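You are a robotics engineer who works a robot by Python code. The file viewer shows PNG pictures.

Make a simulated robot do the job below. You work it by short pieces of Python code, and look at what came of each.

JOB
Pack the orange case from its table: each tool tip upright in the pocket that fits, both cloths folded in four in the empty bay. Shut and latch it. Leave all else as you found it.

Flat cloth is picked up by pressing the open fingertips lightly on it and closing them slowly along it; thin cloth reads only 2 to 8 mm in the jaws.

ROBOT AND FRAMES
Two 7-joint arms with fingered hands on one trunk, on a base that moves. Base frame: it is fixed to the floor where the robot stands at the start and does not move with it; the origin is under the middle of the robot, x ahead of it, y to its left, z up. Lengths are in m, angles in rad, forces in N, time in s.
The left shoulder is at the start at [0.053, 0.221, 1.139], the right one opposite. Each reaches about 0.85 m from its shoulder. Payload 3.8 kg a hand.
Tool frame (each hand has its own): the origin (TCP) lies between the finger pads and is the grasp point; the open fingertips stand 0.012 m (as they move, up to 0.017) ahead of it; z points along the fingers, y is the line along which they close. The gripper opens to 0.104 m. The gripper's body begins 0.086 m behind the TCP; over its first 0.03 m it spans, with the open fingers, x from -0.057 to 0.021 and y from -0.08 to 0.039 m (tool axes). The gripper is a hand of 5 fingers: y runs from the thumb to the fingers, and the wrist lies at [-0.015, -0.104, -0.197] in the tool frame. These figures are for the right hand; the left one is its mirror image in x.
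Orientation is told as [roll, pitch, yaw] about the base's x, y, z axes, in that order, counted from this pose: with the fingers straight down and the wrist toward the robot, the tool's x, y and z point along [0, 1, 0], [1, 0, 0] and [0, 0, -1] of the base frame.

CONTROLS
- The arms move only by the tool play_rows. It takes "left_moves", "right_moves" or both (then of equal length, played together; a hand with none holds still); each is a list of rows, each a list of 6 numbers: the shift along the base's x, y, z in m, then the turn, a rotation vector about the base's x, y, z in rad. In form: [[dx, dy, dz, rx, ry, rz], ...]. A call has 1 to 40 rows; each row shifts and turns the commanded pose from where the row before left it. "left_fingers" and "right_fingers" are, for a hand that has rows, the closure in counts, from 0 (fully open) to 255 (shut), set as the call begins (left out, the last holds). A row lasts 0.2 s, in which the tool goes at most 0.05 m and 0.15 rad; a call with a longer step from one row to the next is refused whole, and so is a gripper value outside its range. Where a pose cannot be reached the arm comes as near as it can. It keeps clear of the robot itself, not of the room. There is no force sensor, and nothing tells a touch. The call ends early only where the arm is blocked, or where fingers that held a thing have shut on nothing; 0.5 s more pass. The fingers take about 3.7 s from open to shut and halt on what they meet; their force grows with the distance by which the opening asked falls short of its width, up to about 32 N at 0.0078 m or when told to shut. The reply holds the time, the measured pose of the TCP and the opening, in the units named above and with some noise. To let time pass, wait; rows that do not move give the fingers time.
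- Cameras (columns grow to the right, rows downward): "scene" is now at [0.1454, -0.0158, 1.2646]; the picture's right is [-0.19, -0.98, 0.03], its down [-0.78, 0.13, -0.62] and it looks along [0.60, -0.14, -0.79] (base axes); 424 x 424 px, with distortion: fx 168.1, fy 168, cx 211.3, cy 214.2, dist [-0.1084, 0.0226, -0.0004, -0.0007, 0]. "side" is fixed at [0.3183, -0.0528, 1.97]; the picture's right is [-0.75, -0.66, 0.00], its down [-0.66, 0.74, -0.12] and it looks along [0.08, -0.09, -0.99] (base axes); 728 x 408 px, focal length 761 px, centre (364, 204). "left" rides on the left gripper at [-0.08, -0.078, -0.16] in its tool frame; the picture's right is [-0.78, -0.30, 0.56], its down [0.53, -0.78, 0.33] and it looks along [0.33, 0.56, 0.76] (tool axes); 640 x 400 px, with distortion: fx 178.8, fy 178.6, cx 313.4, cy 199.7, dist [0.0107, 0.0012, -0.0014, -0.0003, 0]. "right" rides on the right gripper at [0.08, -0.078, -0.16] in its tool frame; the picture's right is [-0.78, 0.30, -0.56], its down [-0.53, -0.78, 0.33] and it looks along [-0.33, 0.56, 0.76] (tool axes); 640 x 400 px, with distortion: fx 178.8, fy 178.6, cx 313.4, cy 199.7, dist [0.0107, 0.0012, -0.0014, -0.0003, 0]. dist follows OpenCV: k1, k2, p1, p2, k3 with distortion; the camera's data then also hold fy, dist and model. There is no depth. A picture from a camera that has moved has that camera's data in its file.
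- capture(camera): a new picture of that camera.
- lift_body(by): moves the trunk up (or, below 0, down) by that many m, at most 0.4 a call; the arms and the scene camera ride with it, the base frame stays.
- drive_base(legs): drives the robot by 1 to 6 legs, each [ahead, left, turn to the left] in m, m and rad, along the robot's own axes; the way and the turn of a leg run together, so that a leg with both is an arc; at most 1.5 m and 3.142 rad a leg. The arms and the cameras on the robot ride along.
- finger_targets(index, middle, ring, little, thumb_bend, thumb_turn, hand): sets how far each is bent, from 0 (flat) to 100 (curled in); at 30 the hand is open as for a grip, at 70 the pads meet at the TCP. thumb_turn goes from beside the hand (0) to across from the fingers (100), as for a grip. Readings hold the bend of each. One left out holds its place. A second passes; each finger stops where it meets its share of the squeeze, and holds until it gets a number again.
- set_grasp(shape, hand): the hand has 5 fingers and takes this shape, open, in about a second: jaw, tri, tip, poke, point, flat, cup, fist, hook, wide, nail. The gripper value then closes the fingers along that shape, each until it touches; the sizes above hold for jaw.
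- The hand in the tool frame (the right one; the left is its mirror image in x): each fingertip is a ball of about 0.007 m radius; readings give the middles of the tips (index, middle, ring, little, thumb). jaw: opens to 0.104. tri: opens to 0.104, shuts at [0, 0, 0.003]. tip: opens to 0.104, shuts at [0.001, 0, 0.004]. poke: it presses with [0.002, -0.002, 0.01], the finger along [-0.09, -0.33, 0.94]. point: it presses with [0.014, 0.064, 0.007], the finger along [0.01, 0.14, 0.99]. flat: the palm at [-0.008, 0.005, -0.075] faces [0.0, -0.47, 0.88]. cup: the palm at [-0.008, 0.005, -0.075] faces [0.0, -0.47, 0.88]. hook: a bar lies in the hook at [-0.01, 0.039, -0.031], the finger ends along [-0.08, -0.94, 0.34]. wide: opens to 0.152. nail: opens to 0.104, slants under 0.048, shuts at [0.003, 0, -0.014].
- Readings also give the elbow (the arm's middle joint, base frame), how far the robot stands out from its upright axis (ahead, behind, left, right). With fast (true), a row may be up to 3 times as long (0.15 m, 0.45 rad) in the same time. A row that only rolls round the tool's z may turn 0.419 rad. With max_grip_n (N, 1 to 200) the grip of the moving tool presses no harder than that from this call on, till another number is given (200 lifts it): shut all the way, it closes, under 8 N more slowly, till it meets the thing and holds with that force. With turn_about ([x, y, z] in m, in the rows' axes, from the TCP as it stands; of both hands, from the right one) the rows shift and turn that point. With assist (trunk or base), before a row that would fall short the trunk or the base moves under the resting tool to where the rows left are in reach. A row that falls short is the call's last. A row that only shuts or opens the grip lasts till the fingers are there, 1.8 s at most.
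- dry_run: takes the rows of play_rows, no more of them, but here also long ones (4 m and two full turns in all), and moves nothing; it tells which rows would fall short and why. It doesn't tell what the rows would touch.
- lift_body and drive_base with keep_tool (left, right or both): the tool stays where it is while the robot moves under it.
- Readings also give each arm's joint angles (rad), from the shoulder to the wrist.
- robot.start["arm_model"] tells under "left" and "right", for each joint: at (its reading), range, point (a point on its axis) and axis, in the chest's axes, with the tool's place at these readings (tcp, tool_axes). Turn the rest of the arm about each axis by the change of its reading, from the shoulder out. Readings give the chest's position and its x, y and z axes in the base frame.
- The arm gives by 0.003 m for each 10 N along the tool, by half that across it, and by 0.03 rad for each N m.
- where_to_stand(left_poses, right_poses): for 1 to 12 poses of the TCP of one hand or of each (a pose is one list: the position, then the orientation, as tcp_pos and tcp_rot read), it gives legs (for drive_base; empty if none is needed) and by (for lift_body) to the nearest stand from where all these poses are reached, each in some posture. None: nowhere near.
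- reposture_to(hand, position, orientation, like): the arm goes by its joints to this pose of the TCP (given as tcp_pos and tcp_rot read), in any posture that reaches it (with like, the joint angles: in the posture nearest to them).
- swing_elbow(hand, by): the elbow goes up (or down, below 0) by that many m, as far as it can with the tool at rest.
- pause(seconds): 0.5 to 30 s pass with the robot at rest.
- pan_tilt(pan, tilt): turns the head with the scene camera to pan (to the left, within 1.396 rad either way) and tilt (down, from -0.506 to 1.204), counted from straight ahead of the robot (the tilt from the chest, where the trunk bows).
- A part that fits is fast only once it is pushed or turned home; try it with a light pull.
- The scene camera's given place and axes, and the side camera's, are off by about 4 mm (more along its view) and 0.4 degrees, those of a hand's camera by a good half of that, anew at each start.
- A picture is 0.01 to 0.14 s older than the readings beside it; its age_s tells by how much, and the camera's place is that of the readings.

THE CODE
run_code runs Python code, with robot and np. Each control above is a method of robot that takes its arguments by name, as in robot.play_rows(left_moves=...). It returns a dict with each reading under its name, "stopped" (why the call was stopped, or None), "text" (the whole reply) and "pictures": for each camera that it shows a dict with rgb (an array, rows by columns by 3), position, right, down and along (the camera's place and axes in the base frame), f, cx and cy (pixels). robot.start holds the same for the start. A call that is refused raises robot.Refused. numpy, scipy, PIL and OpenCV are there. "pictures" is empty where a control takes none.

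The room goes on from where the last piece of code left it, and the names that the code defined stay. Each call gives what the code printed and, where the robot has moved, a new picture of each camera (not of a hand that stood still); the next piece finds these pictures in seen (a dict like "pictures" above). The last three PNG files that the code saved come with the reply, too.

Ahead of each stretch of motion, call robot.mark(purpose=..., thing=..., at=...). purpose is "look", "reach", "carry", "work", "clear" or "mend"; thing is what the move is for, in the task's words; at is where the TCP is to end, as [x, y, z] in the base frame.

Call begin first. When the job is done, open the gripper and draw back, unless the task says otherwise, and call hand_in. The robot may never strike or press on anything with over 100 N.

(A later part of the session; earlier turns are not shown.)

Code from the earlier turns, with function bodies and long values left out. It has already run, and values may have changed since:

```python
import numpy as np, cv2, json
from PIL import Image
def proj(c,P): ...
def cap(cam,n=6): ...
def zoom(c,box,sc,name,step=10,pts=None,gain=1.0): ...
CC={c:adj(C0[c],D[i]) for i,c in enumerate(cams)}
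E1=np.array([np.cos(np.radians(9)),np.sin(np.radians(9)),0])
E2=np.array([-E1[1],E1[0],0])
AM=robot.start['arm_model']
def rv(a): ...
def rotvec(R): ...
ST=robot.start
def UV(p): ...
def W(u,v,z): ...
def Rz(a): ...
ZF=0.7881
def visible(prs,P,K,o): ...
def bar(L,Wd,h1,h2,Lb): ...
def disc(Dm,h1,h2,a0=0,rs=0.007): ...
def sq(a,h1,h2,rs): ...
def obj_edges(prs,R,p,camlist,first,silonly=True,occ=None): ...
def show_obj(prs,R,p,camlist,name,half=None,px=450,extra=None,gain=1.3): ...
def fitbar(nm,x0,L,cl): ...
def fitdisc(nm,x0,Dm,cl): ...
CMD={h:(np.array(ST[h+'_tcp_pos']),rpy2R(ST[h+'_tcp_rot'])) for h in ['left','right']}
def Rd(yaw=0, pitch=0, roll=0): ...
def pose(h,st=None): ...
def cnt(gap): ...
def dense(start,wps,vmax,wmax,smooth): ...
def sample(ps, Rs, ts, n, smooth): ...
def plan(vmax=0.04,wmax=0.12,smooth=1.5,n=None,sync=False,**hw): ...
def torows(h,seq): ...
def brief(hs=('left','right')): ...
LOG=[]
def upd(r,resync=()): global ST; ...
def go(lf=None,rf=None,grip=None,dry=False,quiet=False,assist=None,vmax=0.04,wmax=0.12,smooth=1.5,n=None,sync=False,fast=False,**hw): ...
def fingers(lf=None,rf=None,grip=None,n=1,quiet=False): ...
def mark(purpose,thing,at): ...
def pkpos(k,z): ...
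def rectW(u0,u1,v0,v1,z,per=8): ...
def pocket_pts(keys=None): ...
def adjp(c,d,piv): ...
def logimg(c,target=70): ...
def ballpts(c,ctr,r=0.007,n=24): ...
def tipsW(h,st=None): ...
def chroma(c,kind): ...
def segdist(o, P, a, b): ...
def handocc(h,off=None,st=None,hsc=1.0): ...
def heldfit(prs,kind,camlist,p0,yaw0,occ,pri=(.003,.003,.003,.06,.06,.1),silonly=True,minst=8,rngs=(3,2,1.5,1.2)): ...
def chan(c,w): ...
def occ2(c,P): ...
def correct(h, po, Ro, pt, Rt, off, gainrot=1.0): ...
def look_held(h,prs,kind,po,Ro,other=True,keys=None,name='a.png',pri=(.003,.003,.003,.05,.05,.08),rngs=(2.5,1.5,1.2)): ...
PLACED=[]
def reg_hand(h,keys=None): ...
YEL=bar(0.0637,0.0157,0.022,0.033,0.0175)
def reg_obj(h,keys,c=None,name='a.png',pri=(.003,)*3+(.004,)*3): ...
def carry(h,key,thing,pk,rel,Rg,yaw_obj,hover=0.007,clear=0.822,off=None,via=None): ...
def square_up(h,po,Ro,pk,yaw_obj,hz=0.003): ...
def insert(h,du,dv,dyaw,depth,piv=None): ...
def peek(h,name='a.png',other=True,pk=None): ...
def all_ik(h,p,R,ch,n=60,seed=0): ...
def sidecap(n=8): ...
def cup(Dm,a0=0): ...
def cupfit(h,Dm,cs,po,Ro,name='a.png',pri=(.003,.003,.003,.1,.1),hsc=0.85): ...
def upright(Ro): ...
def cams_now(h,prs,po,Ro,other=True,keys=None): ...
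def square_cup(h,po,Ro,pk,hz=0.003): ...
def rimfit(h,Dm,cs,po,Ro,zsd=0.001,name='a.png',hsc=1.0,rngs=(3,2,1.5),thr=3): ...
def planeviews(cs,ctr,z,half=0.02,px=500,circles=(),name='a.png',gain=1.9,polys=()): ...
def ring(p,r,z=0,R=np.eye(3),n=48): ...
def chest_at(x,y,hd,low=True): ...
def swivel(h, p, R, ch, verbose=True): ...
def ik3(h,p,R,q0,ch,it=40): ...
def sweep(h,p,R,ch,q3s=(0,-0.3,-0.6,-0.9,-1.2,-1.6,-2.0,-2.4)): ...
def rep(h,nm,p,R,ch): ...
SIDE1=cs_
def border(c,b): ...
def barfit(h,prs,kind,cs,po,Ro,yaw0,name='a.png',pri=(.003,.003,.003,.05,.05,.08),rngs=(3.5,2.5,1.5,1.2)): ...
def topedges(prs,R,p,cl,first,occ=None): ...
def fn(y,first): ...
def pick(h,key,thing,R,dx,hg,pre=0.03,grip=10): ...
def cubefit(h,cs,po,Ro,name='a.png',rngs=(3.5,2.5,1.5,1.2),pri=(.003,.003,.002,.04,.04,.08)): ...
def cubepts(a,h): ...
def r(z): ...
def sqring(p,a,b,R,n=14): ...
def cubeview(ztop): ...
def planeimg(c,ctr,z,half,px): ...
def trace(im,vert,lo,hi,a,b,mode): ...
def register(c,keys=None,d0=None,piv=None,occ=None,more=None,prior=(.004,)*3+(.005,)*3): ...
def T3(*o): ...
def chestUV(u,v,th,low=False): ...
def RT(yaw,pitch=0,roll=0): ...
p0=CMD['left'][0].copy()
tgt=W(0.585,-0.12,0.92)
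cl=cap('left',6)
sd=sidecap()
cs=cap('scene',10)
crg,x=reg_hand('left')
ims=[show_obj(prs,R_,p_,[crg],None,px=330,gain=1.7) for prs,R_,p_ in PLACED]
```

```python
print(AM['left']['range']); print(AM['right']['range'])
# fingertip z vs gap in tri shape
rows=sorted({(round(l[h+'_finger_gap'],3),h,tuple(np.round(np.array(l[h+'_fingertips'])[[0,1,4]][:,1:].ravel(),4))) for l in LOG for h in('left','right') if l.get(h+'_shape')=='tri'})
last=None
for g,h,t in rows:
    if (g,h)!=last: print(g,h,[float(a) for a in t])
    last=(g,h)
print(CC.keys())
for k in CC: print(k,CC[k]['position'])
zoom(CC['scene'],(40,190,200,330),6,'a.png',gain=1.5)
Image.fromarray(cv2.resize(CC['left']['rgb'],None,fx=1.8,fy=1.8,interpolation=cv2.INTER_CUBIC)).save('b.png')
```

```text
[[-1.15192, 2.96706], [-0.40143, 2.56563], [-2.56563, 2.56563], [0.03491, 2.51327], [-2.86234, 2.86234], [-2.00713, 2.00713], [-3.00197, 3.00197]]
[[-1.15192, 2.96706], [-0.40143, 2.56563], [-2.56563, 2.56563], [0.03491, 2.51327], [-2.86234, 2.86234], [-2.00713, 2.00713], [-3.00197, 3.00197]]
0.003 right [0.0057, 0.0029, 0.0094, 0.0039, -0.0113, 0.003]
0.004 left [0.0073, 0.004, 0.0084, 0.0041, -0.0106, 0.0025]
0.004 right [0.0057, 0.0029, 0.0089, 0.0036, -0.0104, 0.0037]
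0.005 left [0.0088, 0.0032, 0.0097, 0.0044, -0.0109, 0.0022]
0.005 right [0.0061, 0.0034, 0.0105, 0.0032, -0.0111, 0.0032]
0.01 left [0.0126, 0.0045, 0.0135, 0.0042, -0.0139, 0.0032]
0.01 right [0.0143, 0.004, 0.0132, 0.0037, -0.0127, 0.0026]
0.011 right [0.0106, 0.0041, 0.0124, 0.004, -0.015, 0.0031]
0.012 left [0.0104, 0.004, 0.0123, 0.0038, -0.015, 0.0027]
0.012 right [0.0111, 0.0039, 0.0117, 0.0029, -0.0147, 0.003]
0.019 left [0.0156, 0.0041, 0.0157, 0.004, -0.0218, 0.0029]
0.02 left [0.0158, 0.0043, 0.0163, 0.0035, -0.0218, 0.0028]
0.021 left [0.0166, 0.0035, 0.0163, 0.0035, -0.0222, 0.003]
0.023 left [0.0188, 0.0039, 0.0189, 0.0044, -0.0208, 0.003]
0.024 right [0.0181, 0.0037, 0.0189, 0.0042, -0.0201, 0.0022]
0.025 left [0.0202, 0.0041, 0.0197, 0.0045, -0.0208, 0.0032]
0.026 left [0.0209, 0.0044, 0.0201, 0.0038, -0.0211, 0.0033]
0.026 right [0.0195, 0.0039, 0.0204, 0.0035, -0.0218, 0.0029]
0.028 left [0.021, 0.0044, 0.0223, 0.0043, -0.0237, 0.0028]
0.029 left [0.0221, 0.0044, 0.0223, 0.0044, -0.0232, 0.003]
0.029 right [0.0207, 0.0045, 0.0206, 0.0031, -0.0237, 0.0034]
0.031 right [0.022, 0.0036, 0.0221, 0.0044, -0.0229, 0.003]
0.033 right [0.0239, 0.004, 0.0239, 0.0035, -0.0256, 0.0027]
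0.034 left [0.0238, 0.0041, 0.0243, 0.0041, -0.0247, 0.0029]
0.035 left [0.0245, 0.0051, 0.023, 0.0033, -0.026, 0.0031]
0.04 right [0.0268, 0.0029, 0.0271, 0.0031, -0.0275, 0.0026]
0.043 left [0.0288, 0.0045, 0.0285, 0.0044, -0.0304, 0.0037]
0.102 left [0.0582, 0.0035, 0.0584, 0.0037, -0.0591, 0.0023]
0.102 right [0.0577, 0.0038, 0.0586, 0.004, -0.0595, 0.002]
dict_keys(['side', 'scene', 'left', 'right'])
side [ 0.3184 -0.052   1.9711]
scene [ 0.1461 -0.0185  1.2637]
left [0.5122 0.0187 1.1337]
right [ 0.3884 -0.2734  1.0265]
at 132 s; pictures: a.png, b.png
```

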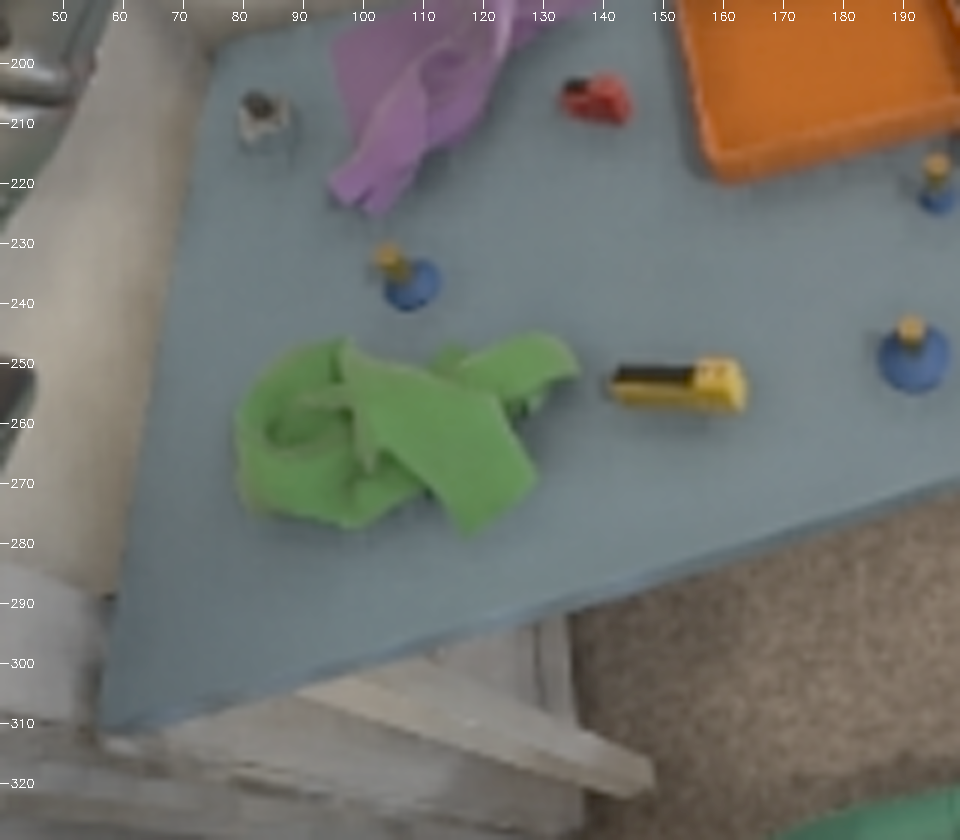

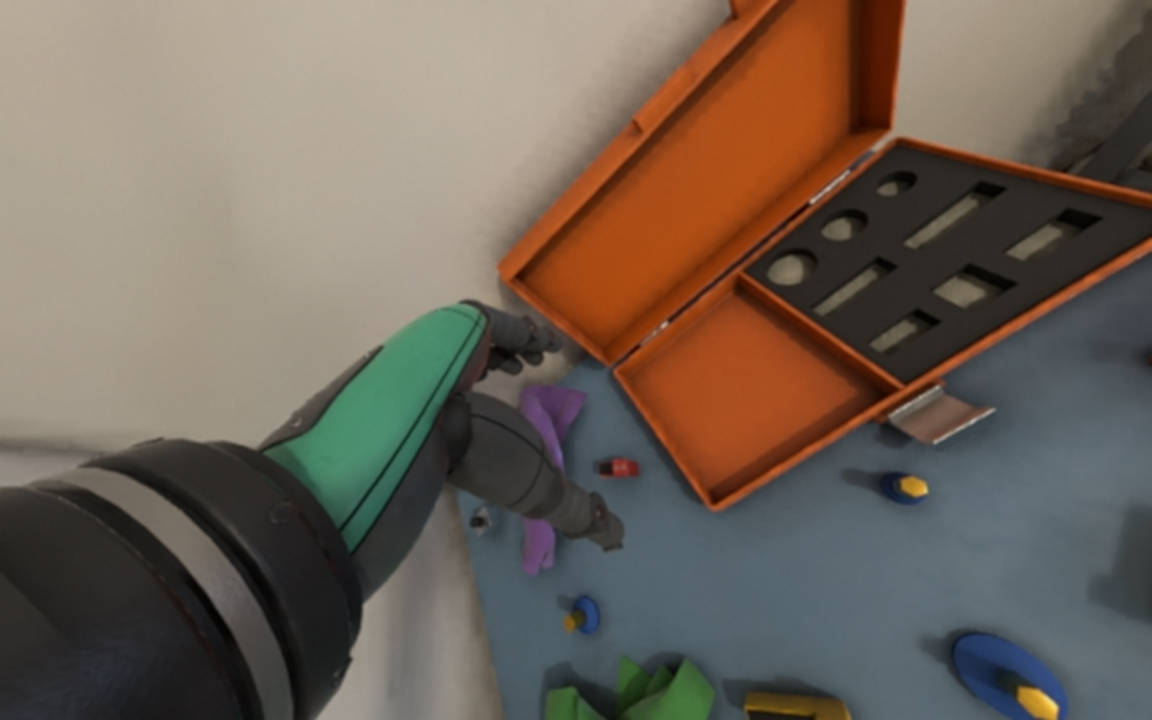

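```python
def sw2(h,p,R,ch,q3s=np.arange(0.3,-2.5,-0.3)):
    out=[]
    for q3 in q3s:
        best=None
        for seed in ([0.8,0.3,0,1.8,0.3,-1.6,0.6],[0.6,1.0,0,2.0,1.0,-1.2,0.2],[0.2,1.3,0,2.0,1.5,-0.8,0.0]):
            q0=np.array(seed,float); q0[2]=q3
            q,ok,e=ik3(h,np.array(p,float),R,q0,ch,it=30)
            if ok and q[5]<0.3: best=(q,e); break
        if best: out.append(best)
    return out
def rep2(h,nm,p,R,ch):
    s=sw2(h,p,R,ch)
    print('  ',h[0],nm.ljust(6),' | '.join('%.1f:v%.2f z%.2f q6%.1f'%(q[2],UV(e)[1],e[2],q[5]) for q,e in s[:6]))
import time
t0=time.time()
for bu,bv,th in [(-0.06,-0.21,20),(-0.10,-0.18,18)]:
    ch=chestUV(bu,bv,th); print('base',bu,bv,th)
    rep2('left','B',W(0.375,0.13,0.775),RT(0),ch)
    rep2('left','B-30',W(0.375,0.13,0.775),RT(-30),ch)
    rep2('left','hi',W(0.33,0.12,1.04),RT(0,20),ch)
    rep2('left','far',W(0.50,0.12,0.88),RT(0,10),ch)
    rep2('left','near',W(0.36,0.12,0.78),RT(0),ch)
    rep2('right','C',W(0.435,0.105,0.775),RT(40),ch)
    rep2('right','hi',W(0.33,-0.12,1.04),RT(20,20),ch)
    rep2('right','far',W(0.50,-0.12,0.88),RT(20,10),ch)
    rep2('right','near',W(0.36,-0.12,0.78),RT(20),ch)
    rep2('right','2a',W(0.42,-0.12,0.78),RT(90),ch)
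    rep2('right','2b',W(0.42,0.12,0.78),RT(90),ch)
    rep2('right','bay',W(0.62,-0.09,0.80),RT(60),ch)
print(time.time()-t0)
```

```text
base -0.06 -0.21 20
   l B      0.0:v0.04 z0.85 q6-1.4 | -0.3:v0.15 z0.88 q6-1.3 | -0.6:v0.22 z0.94 q6-1.1 | -0.9:v0.26 z0.98 q6-1.0 | -1.2:v0.28 z1.02 q6-0.9 | -1.5:v0.29 z1.06 q6-0.8
   l B-30   0.3:v-0.00 z0.88 q6-1.7 | 0.0:v0.09 z0.87 q6-1.5 | -0.3:v0.18 z0.90 q6-1.3 | -0.6:v0.23 z0.95 q6-1.1 | -0.9:v0.26 z0.99 q6-0.9 | -1.2:v0.28 z1.03 q6-0.8
   l hi     0.3:v0.28 z1.27 q6-0.6 | 0.0:v0.17 z0.90 q6-1.7 | -0.3:v0.29 z1.04 q6-1.2 | -0.6:v0.31 z1.09 q6-1.1 | -0.9:v0.31 z1.12 q6-1.0 | -1.2:v0.31 z1.14 q6-1.0
   l far    0.0:v0.04 z0.90 q6-1.4 | -0.3:v0.13 z0.91 q6-1.3 | -0.6:v0.19 z0.95 q6-1.2 | -0.9:v0.23 z1.00 q6-1.0 | -1.2:v0.25 z1.04 q6-0.9 | -1.5:v0.26 z1.09 q6-0.8
   l near   0.0:v0.03 z0.85 q6-1.4 | -0.3:v0.15 z0.88 q6-1.3 | -0.6:v0.23 z0.94 q6-1.1 | -0.9:v0.26 z0.99 q6-1.0 | -1.2:v0.28 z1.03 q6-0.9 | -1.5:v0.29 z1.06 q6-0.8
   r C      -0.6:v-0.25 z0.92 q6-1.2 | -0.9:v-0.28 z0.94 q6-1.2 | -1.2:v-0.29 z0.98 q6-1.1 | -1.5:v-0.30 z1.02 q6-1.0 | -1.8:v-0.29 z1.07 q6-0.9 | -2.1:v-0.26 z1.12 q6-0.7
   r hi     
   r far    -0.3:v-0.36 z0.87 q6-1.5 | -0.6:v-0.45 z0.91 q6-1.5 | -0.9:v-0.49 z0.97 q6-1.4 | -1.2:v-0.50 z1.03 q6-1.3 | -1.5:v-0.51 z1.08 q6-1.3 | -1.8:v-0.50 z1.13 q6-1.2
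   r near   -0.6:v-0.43 z0.85 q6-1.5 | -0.9:v-0.48 z0.90 q6-1.6 | -1.2:v-0.50 z0.95 q6-1.5 | -1.5:v-0.50 z1.00 q6-1.5 | -1.8:v-0.48 z1.06 q6-1.4 | -2.1:v-0.45 z1.12 q6-1.3
   r 2a     0.0:v-0.33 z0.87 q6-1.7 | -0.3:v-0.42 z0.88 q6-1.5 | -0.6:v-0.48 z0.92 q6-1.3 | -0.9:v-0.51 z0.97 q6-1.1 | -1.2:v-0.52 z1.01 q6-0.9 | -1.5:v-0.52 z1.05 q6-0.8
   r 2b     -0.3:v-0.22 z0.95 q6-1.3 | -0.6:v-0.25 z0.96 q6-1.2 | -0.9:v-0.27 z0.98 q6-1.1 | -1.2:v-0.28 z1.00 q6-0.9 | -1.5:v-0.29 z1.04 q6-0.8 | -1.8:v-0.28 z1.08 q6-0.7
   r bay    0.3:v-0.27 z0.96 q6-1.3 | 0.0:v-0.31 z0.96 q6-1.3 | -0.3:v-0.35 z0.96 q6-1.2 | -0.6:v-0.38 z0.98 q6-1.1 | -0.9:v-0.40 z1.00 q6-1.0 | -1.2:v-0.41 z1.03 q6-0.9
base -0.1 -0.18 18
   l B      0.0:v0.04 z0.86 q6-1.4 | -0.3:v0.15 z0.88 q6-1.3 | -0.6:v0.23 z0.92 q6-1.2 | -0.9:v0.27 z0.97 q6-1.1 | -1.2:v0.29 z1.01 q6-1.0 | -1.5:v0.30 z1.05 q6-0.9
   l B-30   0.3:v0.01 z0.89 q6-1.6 | 0.0:v0.10 z0.87 q6-1.5 | -0.3:v0.18 z0.90 q6-1.3 | -0.6:v0.24 z0.94 q6-1.1 | -0.9:v0.28 z0.98 q6-1.0 | -1.2:v0.30 z1.02 q6-0.8
   l hi     0.3:v0.25 z1.35 q6-0.4 | 0.0:v0.09 z0.89 q6-1.8 | -0.3:v0.27 z0.97 q6-1.5 | -0.6:v0.32 z1.05 q6-1.3 | -0.9:v0.33 z1.10 q6-1.1 | -1.2:v0.34 z1.13 q6-1.1
   l far    0.0:v0.05 z0.92 q6-1.3 | -0.3:v0.13 z0.92 q6-1.3 | -0.6:v0.20 z0.95 q6-1.2 | -0.9:v0.24 z1.00 q6-1.0 | -1.2:v0.26 z1.04 q6-0.9 | -1.5:v0.27 z1.09 q6-0.8
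   l near   0.0:v0.03 z0.86 q6-1.4 | -0.3:v0.15 z0.87 q6-1.3 | -0.6:v0.23 z0.92 q6-1.2 | -0.9:v0.27 z0.97 q6-1.1 | -1.2:v0.30 z1.01 q6-1.0 | -1.5:v0.31 z1.05 q6-0.9
   r C      -0.6:v-0.24 z0.93 q6-1.2 | -0.9:v-0.27 z0.95 q6-1.1 | -1.2:v-0.28 z0.98 q6-1.1 | -1.5:v-0.29 z1.03 q6-1.0 | -1.8:v-0.28 z1.07 q6-0.8 | -2.1:v-0.26 z1.12 q6-0.7
   r hi     
   r far    0.0:v-0.25 z0.89 q6-1.4 | -0.3:v-0.36 z0.88 q6-1.4 | -0.6:v-0.44 z0.93 q6-1.4 | -0.9:v-0.48 z0.98 q6-1.3 | -1.2:v-0.49 z1.04 q6-1.2 | -1.5:v-0.49 z1.08 q6-1.1
   r near   -0.3:v-0.32 z0.85 q6-1.4 | -0.6:v-0.44 z0.87 q6-1.5 | -0.9:v-0.48 z0.92 q6-1.5 | -1.2:v-0.50 z0.97 q6-1.4 | -1.5:v-0.50 z1.02 q6-1.3 | -1.8:v-0.49 z1.07 q6-1.2
   r 2a     0.3:v-0.24 z0.90 q6-1.8 | 0.0:v-0.32 z0.88 q6-1.7 | -0.3:v-0.40 z0.89 q6-1.5 | -0.6:v-0.46 z0.93 q6-1.3 | -0.9:v-0.49 z0.97 q6-1.1 | -1.2:v-0.50 z1.02 q6-0.9
   r 2b     -0.3:v-0.21 z0.97 q6-1.2 | -0.6:v-0.23 z0.98 q6-1.2 | -0.9:v-0.25 z0.99 q6-1.1 | -1.2:v-0.26 z1.02 q6-0.9 | -1.5:v-0.26 z1.04 q6-0.8 | -1.8:v-0.26 z1.07 q6-0.7
   r bay    0.3:v-0.27 z1.01 q6-1.2 | 0.0:v-0.29 z1.01 q6-1.2 | -0.3:v-0.31 z1.01 q6-1.1 | -0.6:v-0.33 z1.02 q6-1.0 | -0.9:v-0.34 z1.03 q6-1.0 | -1.2:v-0.35 z1.05 q6-0.9
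0.5457413196563721
at 132 s; pictures: none, as the robot has not moved
```

```python
def chestH(u,v,th,z):
    b=W(u,v,0); s=(z-1.1446)/(1.1446-1.08); pt=max(0,0.1506-0.0827*s); s2=(0.1506-pt)/0.0827; px=0.0137-0.0239*s2
    R=Rz(np.radians(9+th)); return np.array([b[0],b[1],0])+R@[px,0,z], R@rv([0,pt,0])
print(sorted({(round(l['chest position'][2],2),round(l['chest axes'][0][2],3)) for l in LOG}))
def test_green(ch,vc=0.02):
    rep2('left','B-20',W(0.375,0.15,0.775),RT(-20),ch)
    rep2('left','hi',W(0.36,vc+0.12,1.02),RT(-20,15),ch)
    rep2('left','far',W(0.50,vc+0.12,0.88),RT(-20,0),ch)
    rep2('left','near',W(0.37,vc+0.12,0.78),RT(-20),ch)
    rep2('right','C',W(0.435,0.105,0.775),RT(70),ch)
    rep2('right','hi',W(0.36,vc-0.12,1.02),RT(25,15),ch)
    rep2('right','far',W(0.50,vc-0.12,0.88),RT(25,0),ch)
    rep2('right','near',W(0.37,vc-0.12,0.78),RT(25),ch)
    rep2('right','2a',W(0.42,vc-0.12,0.78),RT(90),ch)
    rep2('right','2b',W(0.42,vc+0.12,0.78),RT(90),ch)
    rep2('right','bay',W(0.62,-0.09,0.79),RT(60),ch)
for bu,bv,th,z in [(-0.02,-0.12,10,1.28),(-0.04,-0.16,14,1.26),(-0.08,-0.14,10,1.22)]:
    print('base',bu,bv,th,z); test_green(chestH(bu,bv,th,z))
```

```text
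[(1.08, -0.232), (1.08, -0.231), (1.14, -0.152), (1.14, -0.151), (1.14, -0.15), (1.14, -0.149), (1.15, -0.15), (1.15, -0.149)]
base -0.02 -0.12 10 1.28
   l B-20   0.3:v0.05 z0.99 q6-1.2 | 0.0:v0.14 z0.99 q6-1.1 | -0.3:v0.23 z1.02 q6-0.9 | -0.6:v0.29 z1.06 q6-0.7 | -0.9:v0.32 z1.09 q6-0.6 | -1.2:v0.34 z1.12 q6-0.5
   l hi     0.3:v0.04 z1.00 q6-1.7 | 0.0:v0.28 z1.05 q6-1.1 | -0.3:v0.37 z1.17 q6-0.8 | -0.6:v0.39 z1.22 q6-0.7 | -0.9:v0.39 z1.24 q6-0.6 | -1.2:v0.39 z1.25 q6-0.6
   l far    0.3:v0.06 z1.03 q6-1.3 | 0.0:v0.13 z1.02 q6-1.3 | -0.3:v0.20 z1.04 q6-1.2 | -0.6:v0.26 z1.07 q6-1.0 | -0.9:v0.29 z1.11 q6-0.9 | -1.2:v0.31 z1.14 q6-0.8
   l near   0.3:v0.04 z0.99 q6-1.2 | 0.0:v0.13 z0.99 q6-1.1 | -0.3:v0.23 z1.02 q6-0.9 | -0.6:v0.29 z1.06 q6-0.8 | -0.9:v0.32 z1.09 q6-0.6 | -1.2:v0.34 z1.12 q6-0.6
   r C      -0.3:v-0.20 z1.06 q6-0.9 | -0.6:v-0.22 z1.06 q6-0.8 | -0.9:v-0.24 z1.07 q6-0.7 | -1.2:v-0.25 z1.09 q6-0.7 | -1.5:v-0.25 z1.11 q6-0.6 | -1.8:v-0.24 z1.13 q6-0.4
   r hi     -0.6:v-0.41 z1.00 q6-1.4 | -0.9:v-0.48 z1.07 q6-1.4 | -1.2:v-0.50 z1.13 q6-1.4 | -1.5:v-0.51 z1.19 q6-1.4 | -1.8:v-0.50 z1.24 q6-1.3 | -2.1:v-0.48 z1.30 q6-1.2
   r far    0.0:v-0.22 z1.02 q6-1.2 | -0.3:v-0.31 z1.01 q6-1.2 | -0.6:v-0.38 z1.03 q6-1.2 | -0.9:v-0.42 z1.07 q6-1.1 | -1.2:v-0.44 z1.11 q6-1.0 | -1.5:v-0.44 z1.16 q6-0.9
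   r near   -0.3:v-0.30 z0.99 q6-1.0 | -0.6:v-0.39 z0.99 q6-1.0 | -0.9:v-0.44 z1.02 q6-1.0 | -1.2:v-0.46 z1.05 q6-1.0 | -1.5:v-0.46 z1.09 q6-1.0 | -1.8:v-0.45 z1.13 q6-1.0
   r 2a     0.0:v-0.28 z1.01 q6-1.4 | -0.3:v-0.34 z1.01 q6-1.3 | -0.6:v-0.39 z1.03 q6-1.1 | -0.9:v-0.42 z1.06 q6-1.0 | -1.2:v-0.43 z1.09 q6-0.8 | -1.5:v-0.44 z1.12 q6-0.7
   r 2b     
   r bay    
base -0.04 -0.16 14 1.26
   l B-20   0.3:v0.04 z0.98 q6-1.2 | 0.0:v0.11 z0.98 q6-1.1 | -0.3:v0.19 z1.00 q6-1.0 | -0.6:v0.24 z1.04 q6-0.8 | -0.9:v0.28 z1.07 q6-0.7 | -1.2:v0.29 z1.11 q6-0.6
   l hi     0.3:v0.04 z0.98 q6-1.7 | 0.0:v0.22 z1.02 q6-1.3 | -0.3:v0.31 z1.12 q6-0.9 | -0.6:v0.34 z1.17 q6-0.7 | -0.9:v0.34 z1.20 q6-0.7 | -1.2:v0.35 z1.22 q6-0.6
   l far    0.3:v0.05 z1.04 q6-1.3 | 0.0:v0.11 z1.03 q6-1.3 | -0.3:v0.16 z1.04 q6-1.2 | -0.6:v0.21 z1.07 q6-1.0 | -0.9:v0.24 z1.10 q6-0.9 | -1.2:v0.26 z1.13 q6-0.8
   l near   0.3:v0.03 z0.98 q6-1.3 | 0.0:v0.11 z0.97 q6-1.1 | -0.3:v0.19 z1.00 q6-1.0 | -0.6:v0.24 z1.04 q6-0.8 | -0.9:v0.28 z1.07 q6-0.7 | -1.2:v0.30 z1.11 q6-0.6
   r C      -0.6:v-0.22 z1.07 q6-0.8 | -0.9:v-0.24 z1.08 q6-0.7 | -1.2:v-0.24 z1.09 q6-0.6 | -1.5:v-0.24 z1.11 q6-0.6 | -1.8:v-0.24 z1.12 q6-0.5 | -2.1:v-0.23 z1.14 q6-0.4
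   r hi     -0.6:v-0.40 z0.98 q6-1.5 | -0.9:v-0.48 z1.05 q6-1.5 | -1.2:v-0.50 z1.12 q6-1.5 | -1.5:v-0.50 z1.18 q6-1.4 | -1.8:v-0.50 z1.24 q6-1.3 | -2.1:v-0.47 z1.31 q6-1.2
   r far    0.0:v-0.24 z1.01 q6-1.2 | -0.3:v-0.33 z0.99 q6-1.3 | -0.6:v-0.39 z1.02 q6-1.2 | -0.9:v-0.43 z1.06 q6-1.2 | -1.2:v-0.45 z1.10 q6-1.1 | -1.5:v-0.45 z1.15 q6-1.0
   r near   -0.3:v-0.32 z0.97 q6-1.0 | -0.6:v-0.41 z0.97 q6-1.1 | -0.9:v-0.45 z1.00 q6-1.1 | -1.2:v-0.47 z1.04 q6-1.1 | -1.5:v-0.47 z1.08 q6-1.1 | -1.8:v-0.46 z1.12 q6-1.0
   r 2a     0.0:v-0.30 z0.99 q6-1.4 | -0.3:v-0.36 z0.99 q6-1.3 | -0.6:v-0.41 z1.01 q6-1.1 | -0.9:v-0.44 z1.04 q6-1.0 | -1.2:v-0.45 z1.08 q6-0.8 | -1.5:v-0.45 z1.11 q6-0.7
   r 2b     
   r bay    
base -0.08 -0.14 10 1.22
   l B-20   0.3:v0.05 z0.94 q6-1.3 | 0.0:v0.14 z0.94 q6-1.2 | -0.3:v0.23 z0.97 q6-1.0 | -0.6:v0.28 z1.01 q6-0.9 | -0.9:v0.31 z1.05 q6-0.7 | -1.2:v0.33 z1.08 q6-0.6
   l hi     0.3:v0.06 z0.96 q6-1.8 | 0.0:v0.25 z0.98 q6-1.4 | -0.3:v0.34 z1.09 q6-1.0 | -0.6:v0.36 z1.14 q6-0.8 | -0.9:v0.37 z1.17 q6-0.8 | -1.2:v0.37 z1.19 q6-0.7
   l far    0.3:v0.07 z1.01 q6-1.4 | 0.0:v0.13 z1.00 q6-1.3 | -0.3:v0.19 z1.01 q6-1.2 | -0.6:v0.23 z1.04 q6-1.1 | -0.9:v0.26 z1.07 q6-1.0 | -1.2:v0.28 z1.11 q6-0.9
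   l near   0.3:v0.04 z0.94 q6-1.3 | 0.0:v0.14 z0.93 q6-1.2 | -0.3:v0.22 z0.97 q6-1.1 | -0.6:v0.28 z1.01 q6-0.9 | -0.9:v0.31 z1.05 q6-0.8 | -1.2:v0.33 z1.08 q6-0.7
   r C      -0.6:v-0.22 z1.05 q6-0.9 | -0.9:v-0.23 z1.05 q6-0.8 | -1.2:v-0.24 z1.07 q6-0.7 | -1.5:v-0.24 z1.08 q6-0.6 | -1.8:v-0.24 z1.10 q6-0.5 | -2.1:v-0.23 z1.12 q6-0.5
   r hi     -0.6:v-0.40 z0.96 q6-1.6 | -0.9:v-0.47 z1.04 q6-1.5 | -1.2:v-0.50 z1.11 q6-1.4 | -1.5:v-0.51 z1.18 q6-1.3 | -1.8:v-0.50 z1.24 q6-1.2 | -2.1:v-0.48 z1.31 q6-1.1
   r far    0.0:v-0.23 z0.98 q6-1.3 | -0.3:v-0.31 z0.97 q6-1.3 | -0.6:v-0.37 z1.00 q6-1.3 | -0.9:v-0.41 z1.04 q6-1.2 | -1.2:v-0.43 z1.08 q6-1.1 | -1.5:v-0.44 z1.13 q6-1.0
   r near   -0.3:v-0.30 z0.93 q6-1.2 | -0.6:v-0.39 z0.94 q6-1.2 | -0.9:v-0.44 z0.97 q6-1.2 | -1.2:v-0.46 z1.01 q6-1.1 | -1.5:v-0.47 z1.06 q6-1.1 | -1.8:v-0.46 z1.10 q6-1.0
   r 2a     0.0:v-0.28 z0.97 q6-1.5 | -0.3:v-0.34 z0.97 q6-1.4 | -0.6:v-0.39 z0.99 q6-1.2 | -0.9:v-0.42 z1.02 q6-1.1 | -1.2:v-0.43 z1.05 q6-0.9 | -1.5:v-0.44 z1.09 q6-0.8
   r 2b     
   r bay
at 132 s; pictures: none, as the robot has not moved
```

```python
for bu,bv,th,z in [(-0.09,-0.23,18,1.1446),(-0.07,-0.22,18,1.19),(-0.07,-0.21,16,1.1446)]:
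    print('base',bu,bv,th,z); test_green(chestH(bu,bv,th,z),0.01)
```

```text
base -0.09 -0.23 18 1.1446
   l B-20   0.3:v0.02 z0.88 q6-1.6 | 0.0:v0.10 z0.88 q6-1.4 | -0.3:v0.17 z0.92 q6-1.2 | -0.6:v0.22 z0.96 q6-1.0 | -0.9:v0.25 z1.00 q6-0.9 | -1.2:v0.26 z1.04 q6-0.8
   l hi     0.3:v0.05 z0.92 q6-2.0 | 0.0:v0.18 z0.94 q6-1.6 | -0.3:v0.25 z1.01 q6-1.2 | -0.6:v0.28 z1.07 q6-1.0 | -0.9:v0.29 z1.10 q6-0.9 | -1.2:v0.29 z1.13 q6-0.8
   l far    0.3:v0.03 z0.97 q6-1.5 | 0.0:v0.08 z0.97 q6-1.5 | -0.3:v0.13 z0.98 q6-1.4 | -0.6:v0.17 z1.00 q6-1.3 | -0.9:v0.20 z1.03 q6-1.1 | -1.2:v0.21 z1.07 q6-1.0
   l near   0.3:v-0.01 z0.88 q6-1.6 | 0.0:v0.09 z0.87 q6-1.4 | -0.3:v0.17 z0.91 q6-1.2 | -0.6:v0.22 z0.96 q6-1.0 | -0.9:v0.25 z1.00 q6-0.9 | -1.2:v0.26 z1.04 q6-0.8
   r C      -0.6:v-0.26 z0.98 q6-1.0 | -0.9:v-0.27 z0.99 q6-0.9 | -1.2:v-0.28 z1.01 q6-0.9 | -1.5:v-0.29 z1.04 q6-0.7 | -1.8:v-0.28 z1.07 q6-0.6 | -2.1:v-0.27 z1.10 q6-0.5
   r hi     -0.6:v-0.37 z0.91 q6-1.9 | -0.9:v-0.46 z1.00 q6-1.8 | -1.2:v-0.49 z1.09 q6-1.7 | -1.5:v-0.51 z1.16 q6-1.5 | -1.8:v-0.51 z1.23 q6-1.3 | -2.1:v-0.49 z1.31 q6-1.1
   r far    -0.3:v-0.34 z0.91 q6-1.6 | -0.6:v-0.41 z0.94 q6-1.5 | -0.9:v-0.45 z0.99 q6-1.4 | -1.2:v-0.48 z1.04 q6-1.3 | -1.5:v-0.48 z1.09 q6-1.2 | -1.8:v-0.48 z1.14 q6-1.0
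   r near   -0.3:v-0.31 z0.87 q6-1.3 | -0.6:v-0.42 z0.86 q6-1.5 | -0.9:v-0.48 z0.90 q6-1.5 | -1.2:v-0.49 z0.95 q6-1.4 | -1.5:v-0.50 z1.01 q6-1.3 | -1.8:v-0.48 z1.07 q6-1.2
   r 2a     0.0:v-0.32 z0.89 q6-1.7 | -0.3:v-0.40 z0.89 q6-1.5 | -0.6:v-0.45 z0.92 q6-1.3 | -0.9:v-0.49 z0.96 q6-1.1 | -1.2:v-0.50 z1.00 q6-1.0 | -1.5:v-0.50 z1.05 q6-0.8
   r 2b     
   r bay    0.3:v-0.31 z1.04 q6-1.0 | 0.0:v-0.31 z1.03 q6-1.0 | -0.3:v-0.32 z1.04 q6-1.0 | -0.6:v-0.33 z1.04 q6-1.0 | -0.9:v-0.34 z1.05 q6-0.9 | -1.2:v-0.34 z1.05 q6-0.8
base -0.07 -0.22 18 1.19
   l B-20   0.3:v0.02 z0.92 q6-1.4 | 0.0:v0.09 z0.92 q6-1.3 | -0.3:v0.16 z0.95 q6-1.1 | -0.6:v0.21 z0.99 q6-0.9 | -0.9:v0.24 z1.03 q6-0.8 | -1.2:v0.26 z1.06 q6-0.7
   l hi     0.3:v0.04 z0.95 q6-1.9 | 0.0:v0.18 z0.96 q6-1.5 | -0.3:v0.26 z1.05 q6-1.1 | -0.6:v0.28 z1.10 q6-0.9 | -0.9:v0.29 z1.14 q6-0.8 | -1.2:v0.29 z1.16 q6-0.7
   l far    0.3:v0.03 z1.00 q6-1.4 | 0.0:v0.08 z0.99 q6-1.4 | -0.3:v0.13 z1.00 q6-1.3 | -0.6:v0.17 z1.03 q6-1.2 | -0.9:v0.19 z1.06 q6-1.0 | -1.2:v0.21 z1.09 q6-0.9
   l near   0.3:v-0.01 z0.92 q6-1.5 | 0.0:v0.08 z0.91 q6-1.3 | -0.3:v0.16 z0.94 q6-1.1 | -0.6:v0.21 z0.99 q6-1.0 | -0.9:v0.24 z1.03 q6-0.8 | -1.2:v0.26 z1.06 q6-0.7
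   r C      -0.6:v-0.25 z1.02 q6-0.9 | -0.9:v-0.26 z1.03 q6-0.8 | -1.2:v-0.27 z1.05 q6-0.8 | -1.5:v-0.27 z1.07 q6-0.7 | -1.8:v-0.27 z1.09 q6-0.6 | -2.1:v-0.26 z1.11 q6-0.5
   r hi     -0.6:v-0.38 z0.92 q6-1.8 | -0.9:v-0.47 z1.01 q6-1.8 | -1.2:v-0.50 z1.09 q6-1.7 | -1.5:v-0.51 z1.17 q6-1.5 | -1.8:v-0.50 z1.24 q6-1.4 | -2.1:v-0.48 z1.32 q6-1.2
   r far    -0.3:v-0.35 z0.94 q6-1.5 | -0.6:v-0.42 z0.97 q6-1.4 | -0.9:v-0.46 z1.01 q6-1.3 | -1.2:v-0.47 z1.06 q6-1.2 | -1.5:v-0.48 z1.11 q6-1.1 | -1.8:v-0.47 z1.16 q6-1.0
   r near   -0.3:v-0.33 z0.91 q6-1.2 | -0.6:v-0.43 z0.90 q6-1.3 | -0.9:v-0.48 z0.94 q6-1.3 | -1.2:v-0.49 z0.98 q6-1.3 | -1.5:v-0.49 z1.03 q6-1.2 | -1.8:v-0.48 z1.09 q6-1.2
   r 2a     0.0:v-0.33 z0.93 q6-1.6 | -0.3:v-0.40 z0.93 q6-1.4 | -0.6:v-0.45 z0.95 q6-1.2 | -0.9:v-0.48 z0.99 q6-1.1 | -1.2:v-0.49 z1.03 q6-0.9 | -1.5:v-0.50 z1.07 q6-0.7
   r 2b     
   r bay    
base -0.07 -0.21 16 1.1446
   l B-20   0.3:v0.02 z0.87 q6-1.6 | 0.0:v0.12 z0.87 q6-1.4 | -0.3:v0.21 z0.92 q6-1.2 | -0.6:v0.26 z0.97 q6-1.0 | -0.9:v0.28 z1.01 q6-0.8 | -1.2:v0.29 z1.05 q6-0.7
   l hi     0.3:v0.29 z1.26 q6-0.4 | 0.0:v0.23 z0.95 q6-1.5 | -0.3:v0.29 z1.04 q6-1.1 | -0.6:v0.31 z1.09 q6-1.0 | -0.9:v0.31 z1.12 q6-0.9 | -1.2:v0.31 z1.13 q6-0.8
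   l far    0.3:v0.03 z0.95 q6-1.6 | 0.0:v0.09 z0.94 q6-1.6 | -0.3:v0.16 z0.95 q6-1.4 | -0.6:v0.20 z0.99 q6-1.3 | -0.9:v0.23 z1.03 q6-1.1 | -1.2:v0.25 z1.07 q6-1.0
   l near   0.3:v-0.00 z0.87 q6-1.6 | 0.0:v0.11 z0.87 q6-1.4 | -0.3:v0.20 z0.91 q6-1.2 | -0.6:v0.25 z0.97 q6-1.0 | -0.9:v0.28 z1.01 q6-0.9 | -1.2:v0.29 z1.04 q6-0.8
   r C      -0.6:v-0.26 z0.95 q6-1.1 | -0.9:v-0.28 z0.97 q6-1.0 | -1.2:v-0.30 z1.00 q6-0.9 | -1.5:v-0.30 z1.03 q6-0.8 | -1.8:v-0.29 z1.07 q6-0.6 | -2.1:v-0.28 z1.11 q6-0.5
   r hi     -0.6:v-0.34 z0.90 q6-2.0 | -0.9:v-0.45 z1.00 q6-1.9 | -1.2:v-0.49 z1.09 q6-1.7 | -1.5:v-0.50 z1.17 q6-1.5 | -1.8:v-0.50 z1.24 q6-1.4 | -2.1:v-0.49 z1.31 q6-1.1
   r far    -0.3:v-0.33 z0.90 q6-1.6 | -0.6:v-0.41 z0.93 q6-1.6 | -0.9:v-0.46 z0.98 q6-1.4 | -1.2:v-0.48 z1.04 q6-1.3 | -1.5:v-0.48 z1.09 q6-1.2 | -1.8:v-0.48 z1.14 q6-1.0
   r near   -0.6:v-0.41 z0.85 q6-1.5 | -0.9:v-0.47 z0.89 q6-1.5 | -1.2:v-0.49 z0.95 q6-1.4 | -1.5:v-0.50 z1.01 q6-1.3 | -1.8:v-0.48 z1.06 q6-1.2 | -2.1:v-0.45 z1.13 q6-1.1
   r 2a     0.0:v-0.30 z0.88 q6-1.7 | -0.3:v-0.39 z0.88 q6-1.6 | -0.6:v-0.45 z0.91 q6-1.3 | -0.9:v-0.49 z0.95 q6-1.1 | -1.2:v-0.50 z1.00 q6-1.0 | -1.5:v-0.51 z1.04 q6-0.8
   r 2b     -0.6:v-0.23 z1.00 q6-1.1 | -0.9:v-0.24 z1.01 q6-1.0 | -1.2:v-0.25 z1.03 q6-0.9 | -1.5:v-0.25 z1.05 q6-0.8 | -1.8:v-0.25 z1.07 q6-0.7 | -2.1:v-0.24 z1.09 q6-0.6
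   r bay    0.3:v-0.28 z1.00 q6-1.2 | 0.0:v-0.31 z0.99 q6-1.2 | -0.3:v-0.33 z0.99 q6-1.1 | -0.6:v-0.35 z1.00 q6-1.0 | -0.9:v-0.37 z1.02 q6-1.0 | -1.2:v-0.38 z1.04 q6-0.9
at 132 s; pictures: none, as the robot has not moved
```

```python
def leg_to(u,v,th):
    x,y,hd=ST['robot x, y, heading']; tgt=W(u,v,0)[:2]; dth=np.radians(9+th)-hd
    d=Rz(-hd)[:2,:2]@(tgt-[x,y]); s=np.sinc(dth/2/np.pi)
    a=Rz(-dth/2)[:2,:2]@d/s
    return [float(a[0]),float(a[1]),float(dth)]
lg=leg_to(-0.07,-0.22,18); print(lg)
mark('reach','green cloth',W(0.414,0.064,0.92))
r=robot.drive_base(legs=[lg]); upd(r,resync=['left','right']); brief()
print(UV(np.r_[ST['robot x, y, heading'][:2],0]),np.degrees(ST['robot x, y, heading'][2])-9)
G1={k:cap(k,8) for k in('scene','left','right')}; G1['side']=sidecap()
```

```text
[-0.10287832649786416, 0.03764976969420731, 0.31523889803846894]
left tcp [0.3986 0.1268 0.9195] uv [0.4135 0.0629] rpy [-0.1  0.  26.8] err mm [0. 0. 0.] gap 0.0255 elb [0.028  0.185  0.9509] v=0.178 q [0.85, 0.49, -0.606, 1.953, 0.436, -1.689, 0.703]
right tcp [ 0.5956 -0.2189  0.9108] uv [ 0.554  -0.3094] rpy [ 0.  -0.2 52.8] err mm [0. 0. 0.] gap 0.0244 elb [ 0.342  -0.5649  1.0471] v=-0.611 q [0.97, 1.065, -0.723, 1.766, 1.22, -1.14, 0.072]
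t 134.0 chest [-0.0199, -0.2252, 1.1445] base [-0.0354, -0.2312, 0.468] stopped: None
[-0.0711 -0.2228] 17.814424812122528
at 134 s; pictures: scene, right, left, side
```

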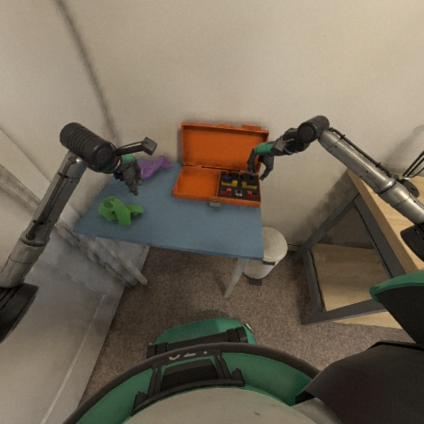

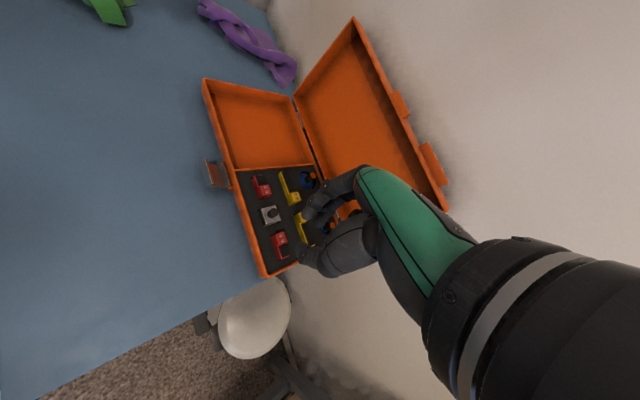

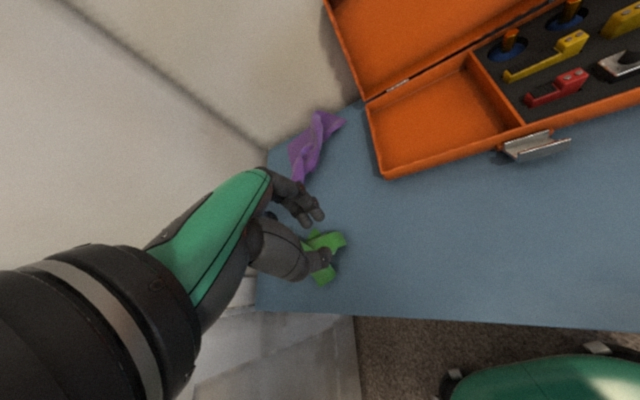

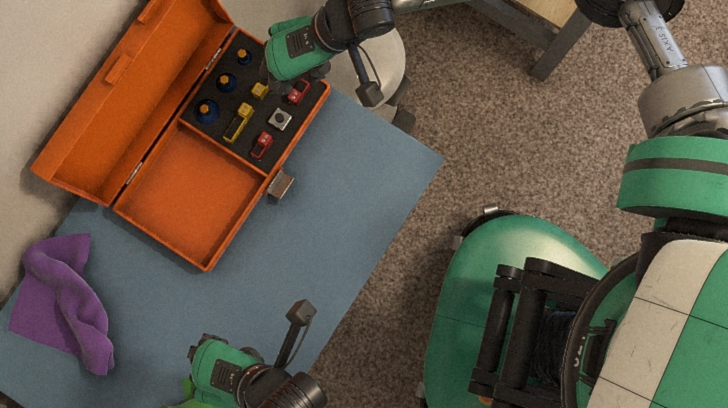

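```python
a=zoom(G1['scene'],(90,185,155,235),10,None or 'a.png',gain=1.5,step=10)
b=zoom(G1['left'],(295,220,360,295),9,'b.png',gain=1.6)
c=zoom(G1['left'],(480,110,590,175),10,'c.png',gain=1.5)
```

```text
at 134 s; pictures: a.png, b.png, c.png
```

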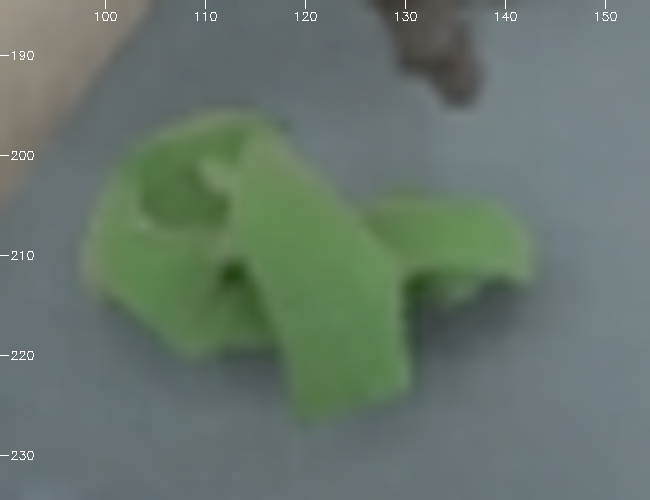

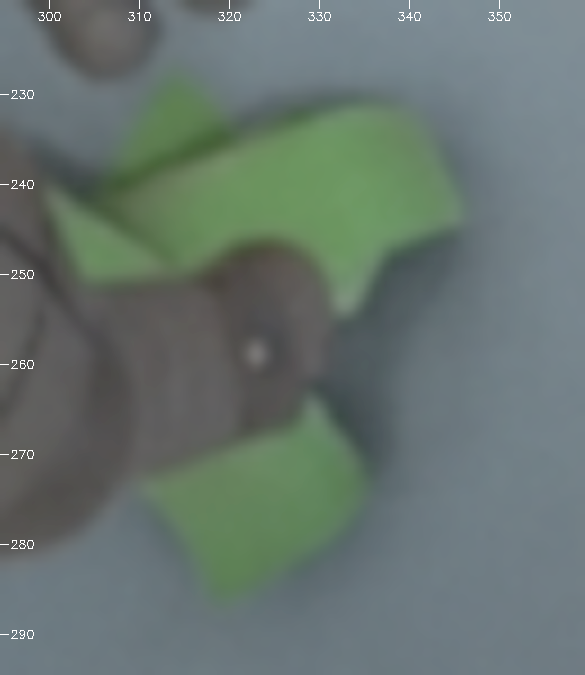

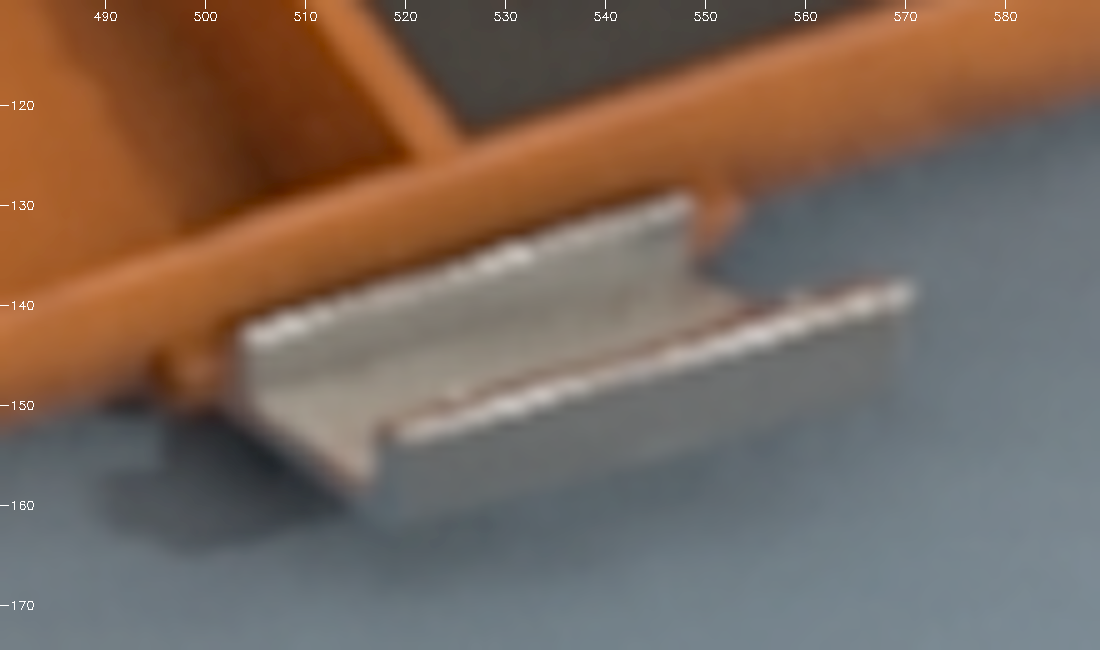

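```python
def uvview(c,z,ur,vr,res=0.0005,gain=1.5,grid=0.05,marks=(),name=None):
    us=np.arange(ur[1],ur[0],-res); vs=np.arange(vr[1],vr[0],-res); U,V=np.meshgrid(us,vs,indexing='ij')
    P=U.ravel()[:,None]*E1+V.ravel()[:,None]*E2+[0,0,z]
    uv=proj(c,P).astype(np.float32); uv[((P-c['position'])@c['along'])<0.02]=-10; uv=uv.reshape(U.shape+(2,))
    im=cv2.remap(c['rgb'],uv[...,0],uv[...,1],cv2.INTER_CUBIC); im=np.ascontiguousarray((255*(im/255.)**(1/gain)).astype(np.uint8))
    if grid:
        ov=im.copy()
        for u in np.arange(np.ceil(ur[0]/grid)*grid,ur[1],grid): r_=int(round((ur[1]-u)/res)); cv2.line(ov,(0,r_),(im.shape[1],r_),(255,255,255),1)
        for v in np.arange(np.ceil(vr[0]/grid)*grid,vr[1],grid): r_=int(round((vr[1]-v)/res)); cv2.line(ov,(r_,0),(r_,im.shape[0]),(255,255,255),1)
        im=cv2.addWeighted(im,.82,ov,.18,0)
        for u in np.arange(np.ceil(ur[0]/grid)*grid,ur[1],grid): cv2.putText(im,'%.2f'%u,(2,int(round((ur[1]-u)/res))-2),0,0.42,(255,255,0),1)
        for v in np.arange(np.ceil(vr[0]/grid)*grid,vr[1],grid): cv2.putText(im,'%.2f'%v,(int(round((vr[1]-v)/res))+2,13),0,0.42,(255,255,0),1)
    for m in marks: cv2.circle(im,(int(round((vr[1]-m[1])/res)),int(round((ur[1]-m[0])/res))),3,(255,0,255),-1)
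    if name: Image.fromarray(im).save(name)
    return im
def enh(c,box,lo=2,hi=98):
    x0,y0,x1,y1=box; c=dict(c); im=c['rgb'].astype(float); sub=im[y0:y1,x0:x1]
    m=(sub[...,1]>sub[...,2]*1.25); g=im[...,1]; a,b=np.percentile(sub[...,1][m],[lo,hi])
    mm=np.clip((im[...,1]/(im[...,2]+1)-1.05)/0.25,0,1)
    gg=np.clip((g-a)/(b-a),0,1)*230+15
    c['rgb']=(np.stack([gg,gg,gg],-1)*mm[...,None]+np.array([40,60,120])*(1-mm[...,None])).astype(np.uint8); return c
sc0=cap('scene',24)
ur,vr=(0.33,0.54),(0.05,0.34)
row1=[uvview(CC['scene'],0.772,ur,vr,0.00045),uvview(sc0,0.772,ur,vr,0.00045)]
row2=[uvview(enh(CC['scene'],(75,240,140,280)),0.772,ur,vr,0.00045,gain=1),uvview(enh(sc0,(95,190,145,230)),0.772,ur,vr,0.00045,gain=1)]
Image.fromarray(np.vstack([np.hstack(row1),np.hstack(row2)])).save('a.png')
row1=[uvview(G1['left'],0.772,ur,vr,0.00045),uvview(G1['right'],0.772,ur,vr,0.00045)]
row2=[uvview(CC['left'],0.772,ur,vr,0.00045),uvview(SIDE1,0.772,ur,vr,0.00045)]
Image.fromarray(np.vstack([np.hstack(row1),np.hstack(row2)])).save('b.png')
```

```text
at 134 s; pictures: a.png, b.png
```

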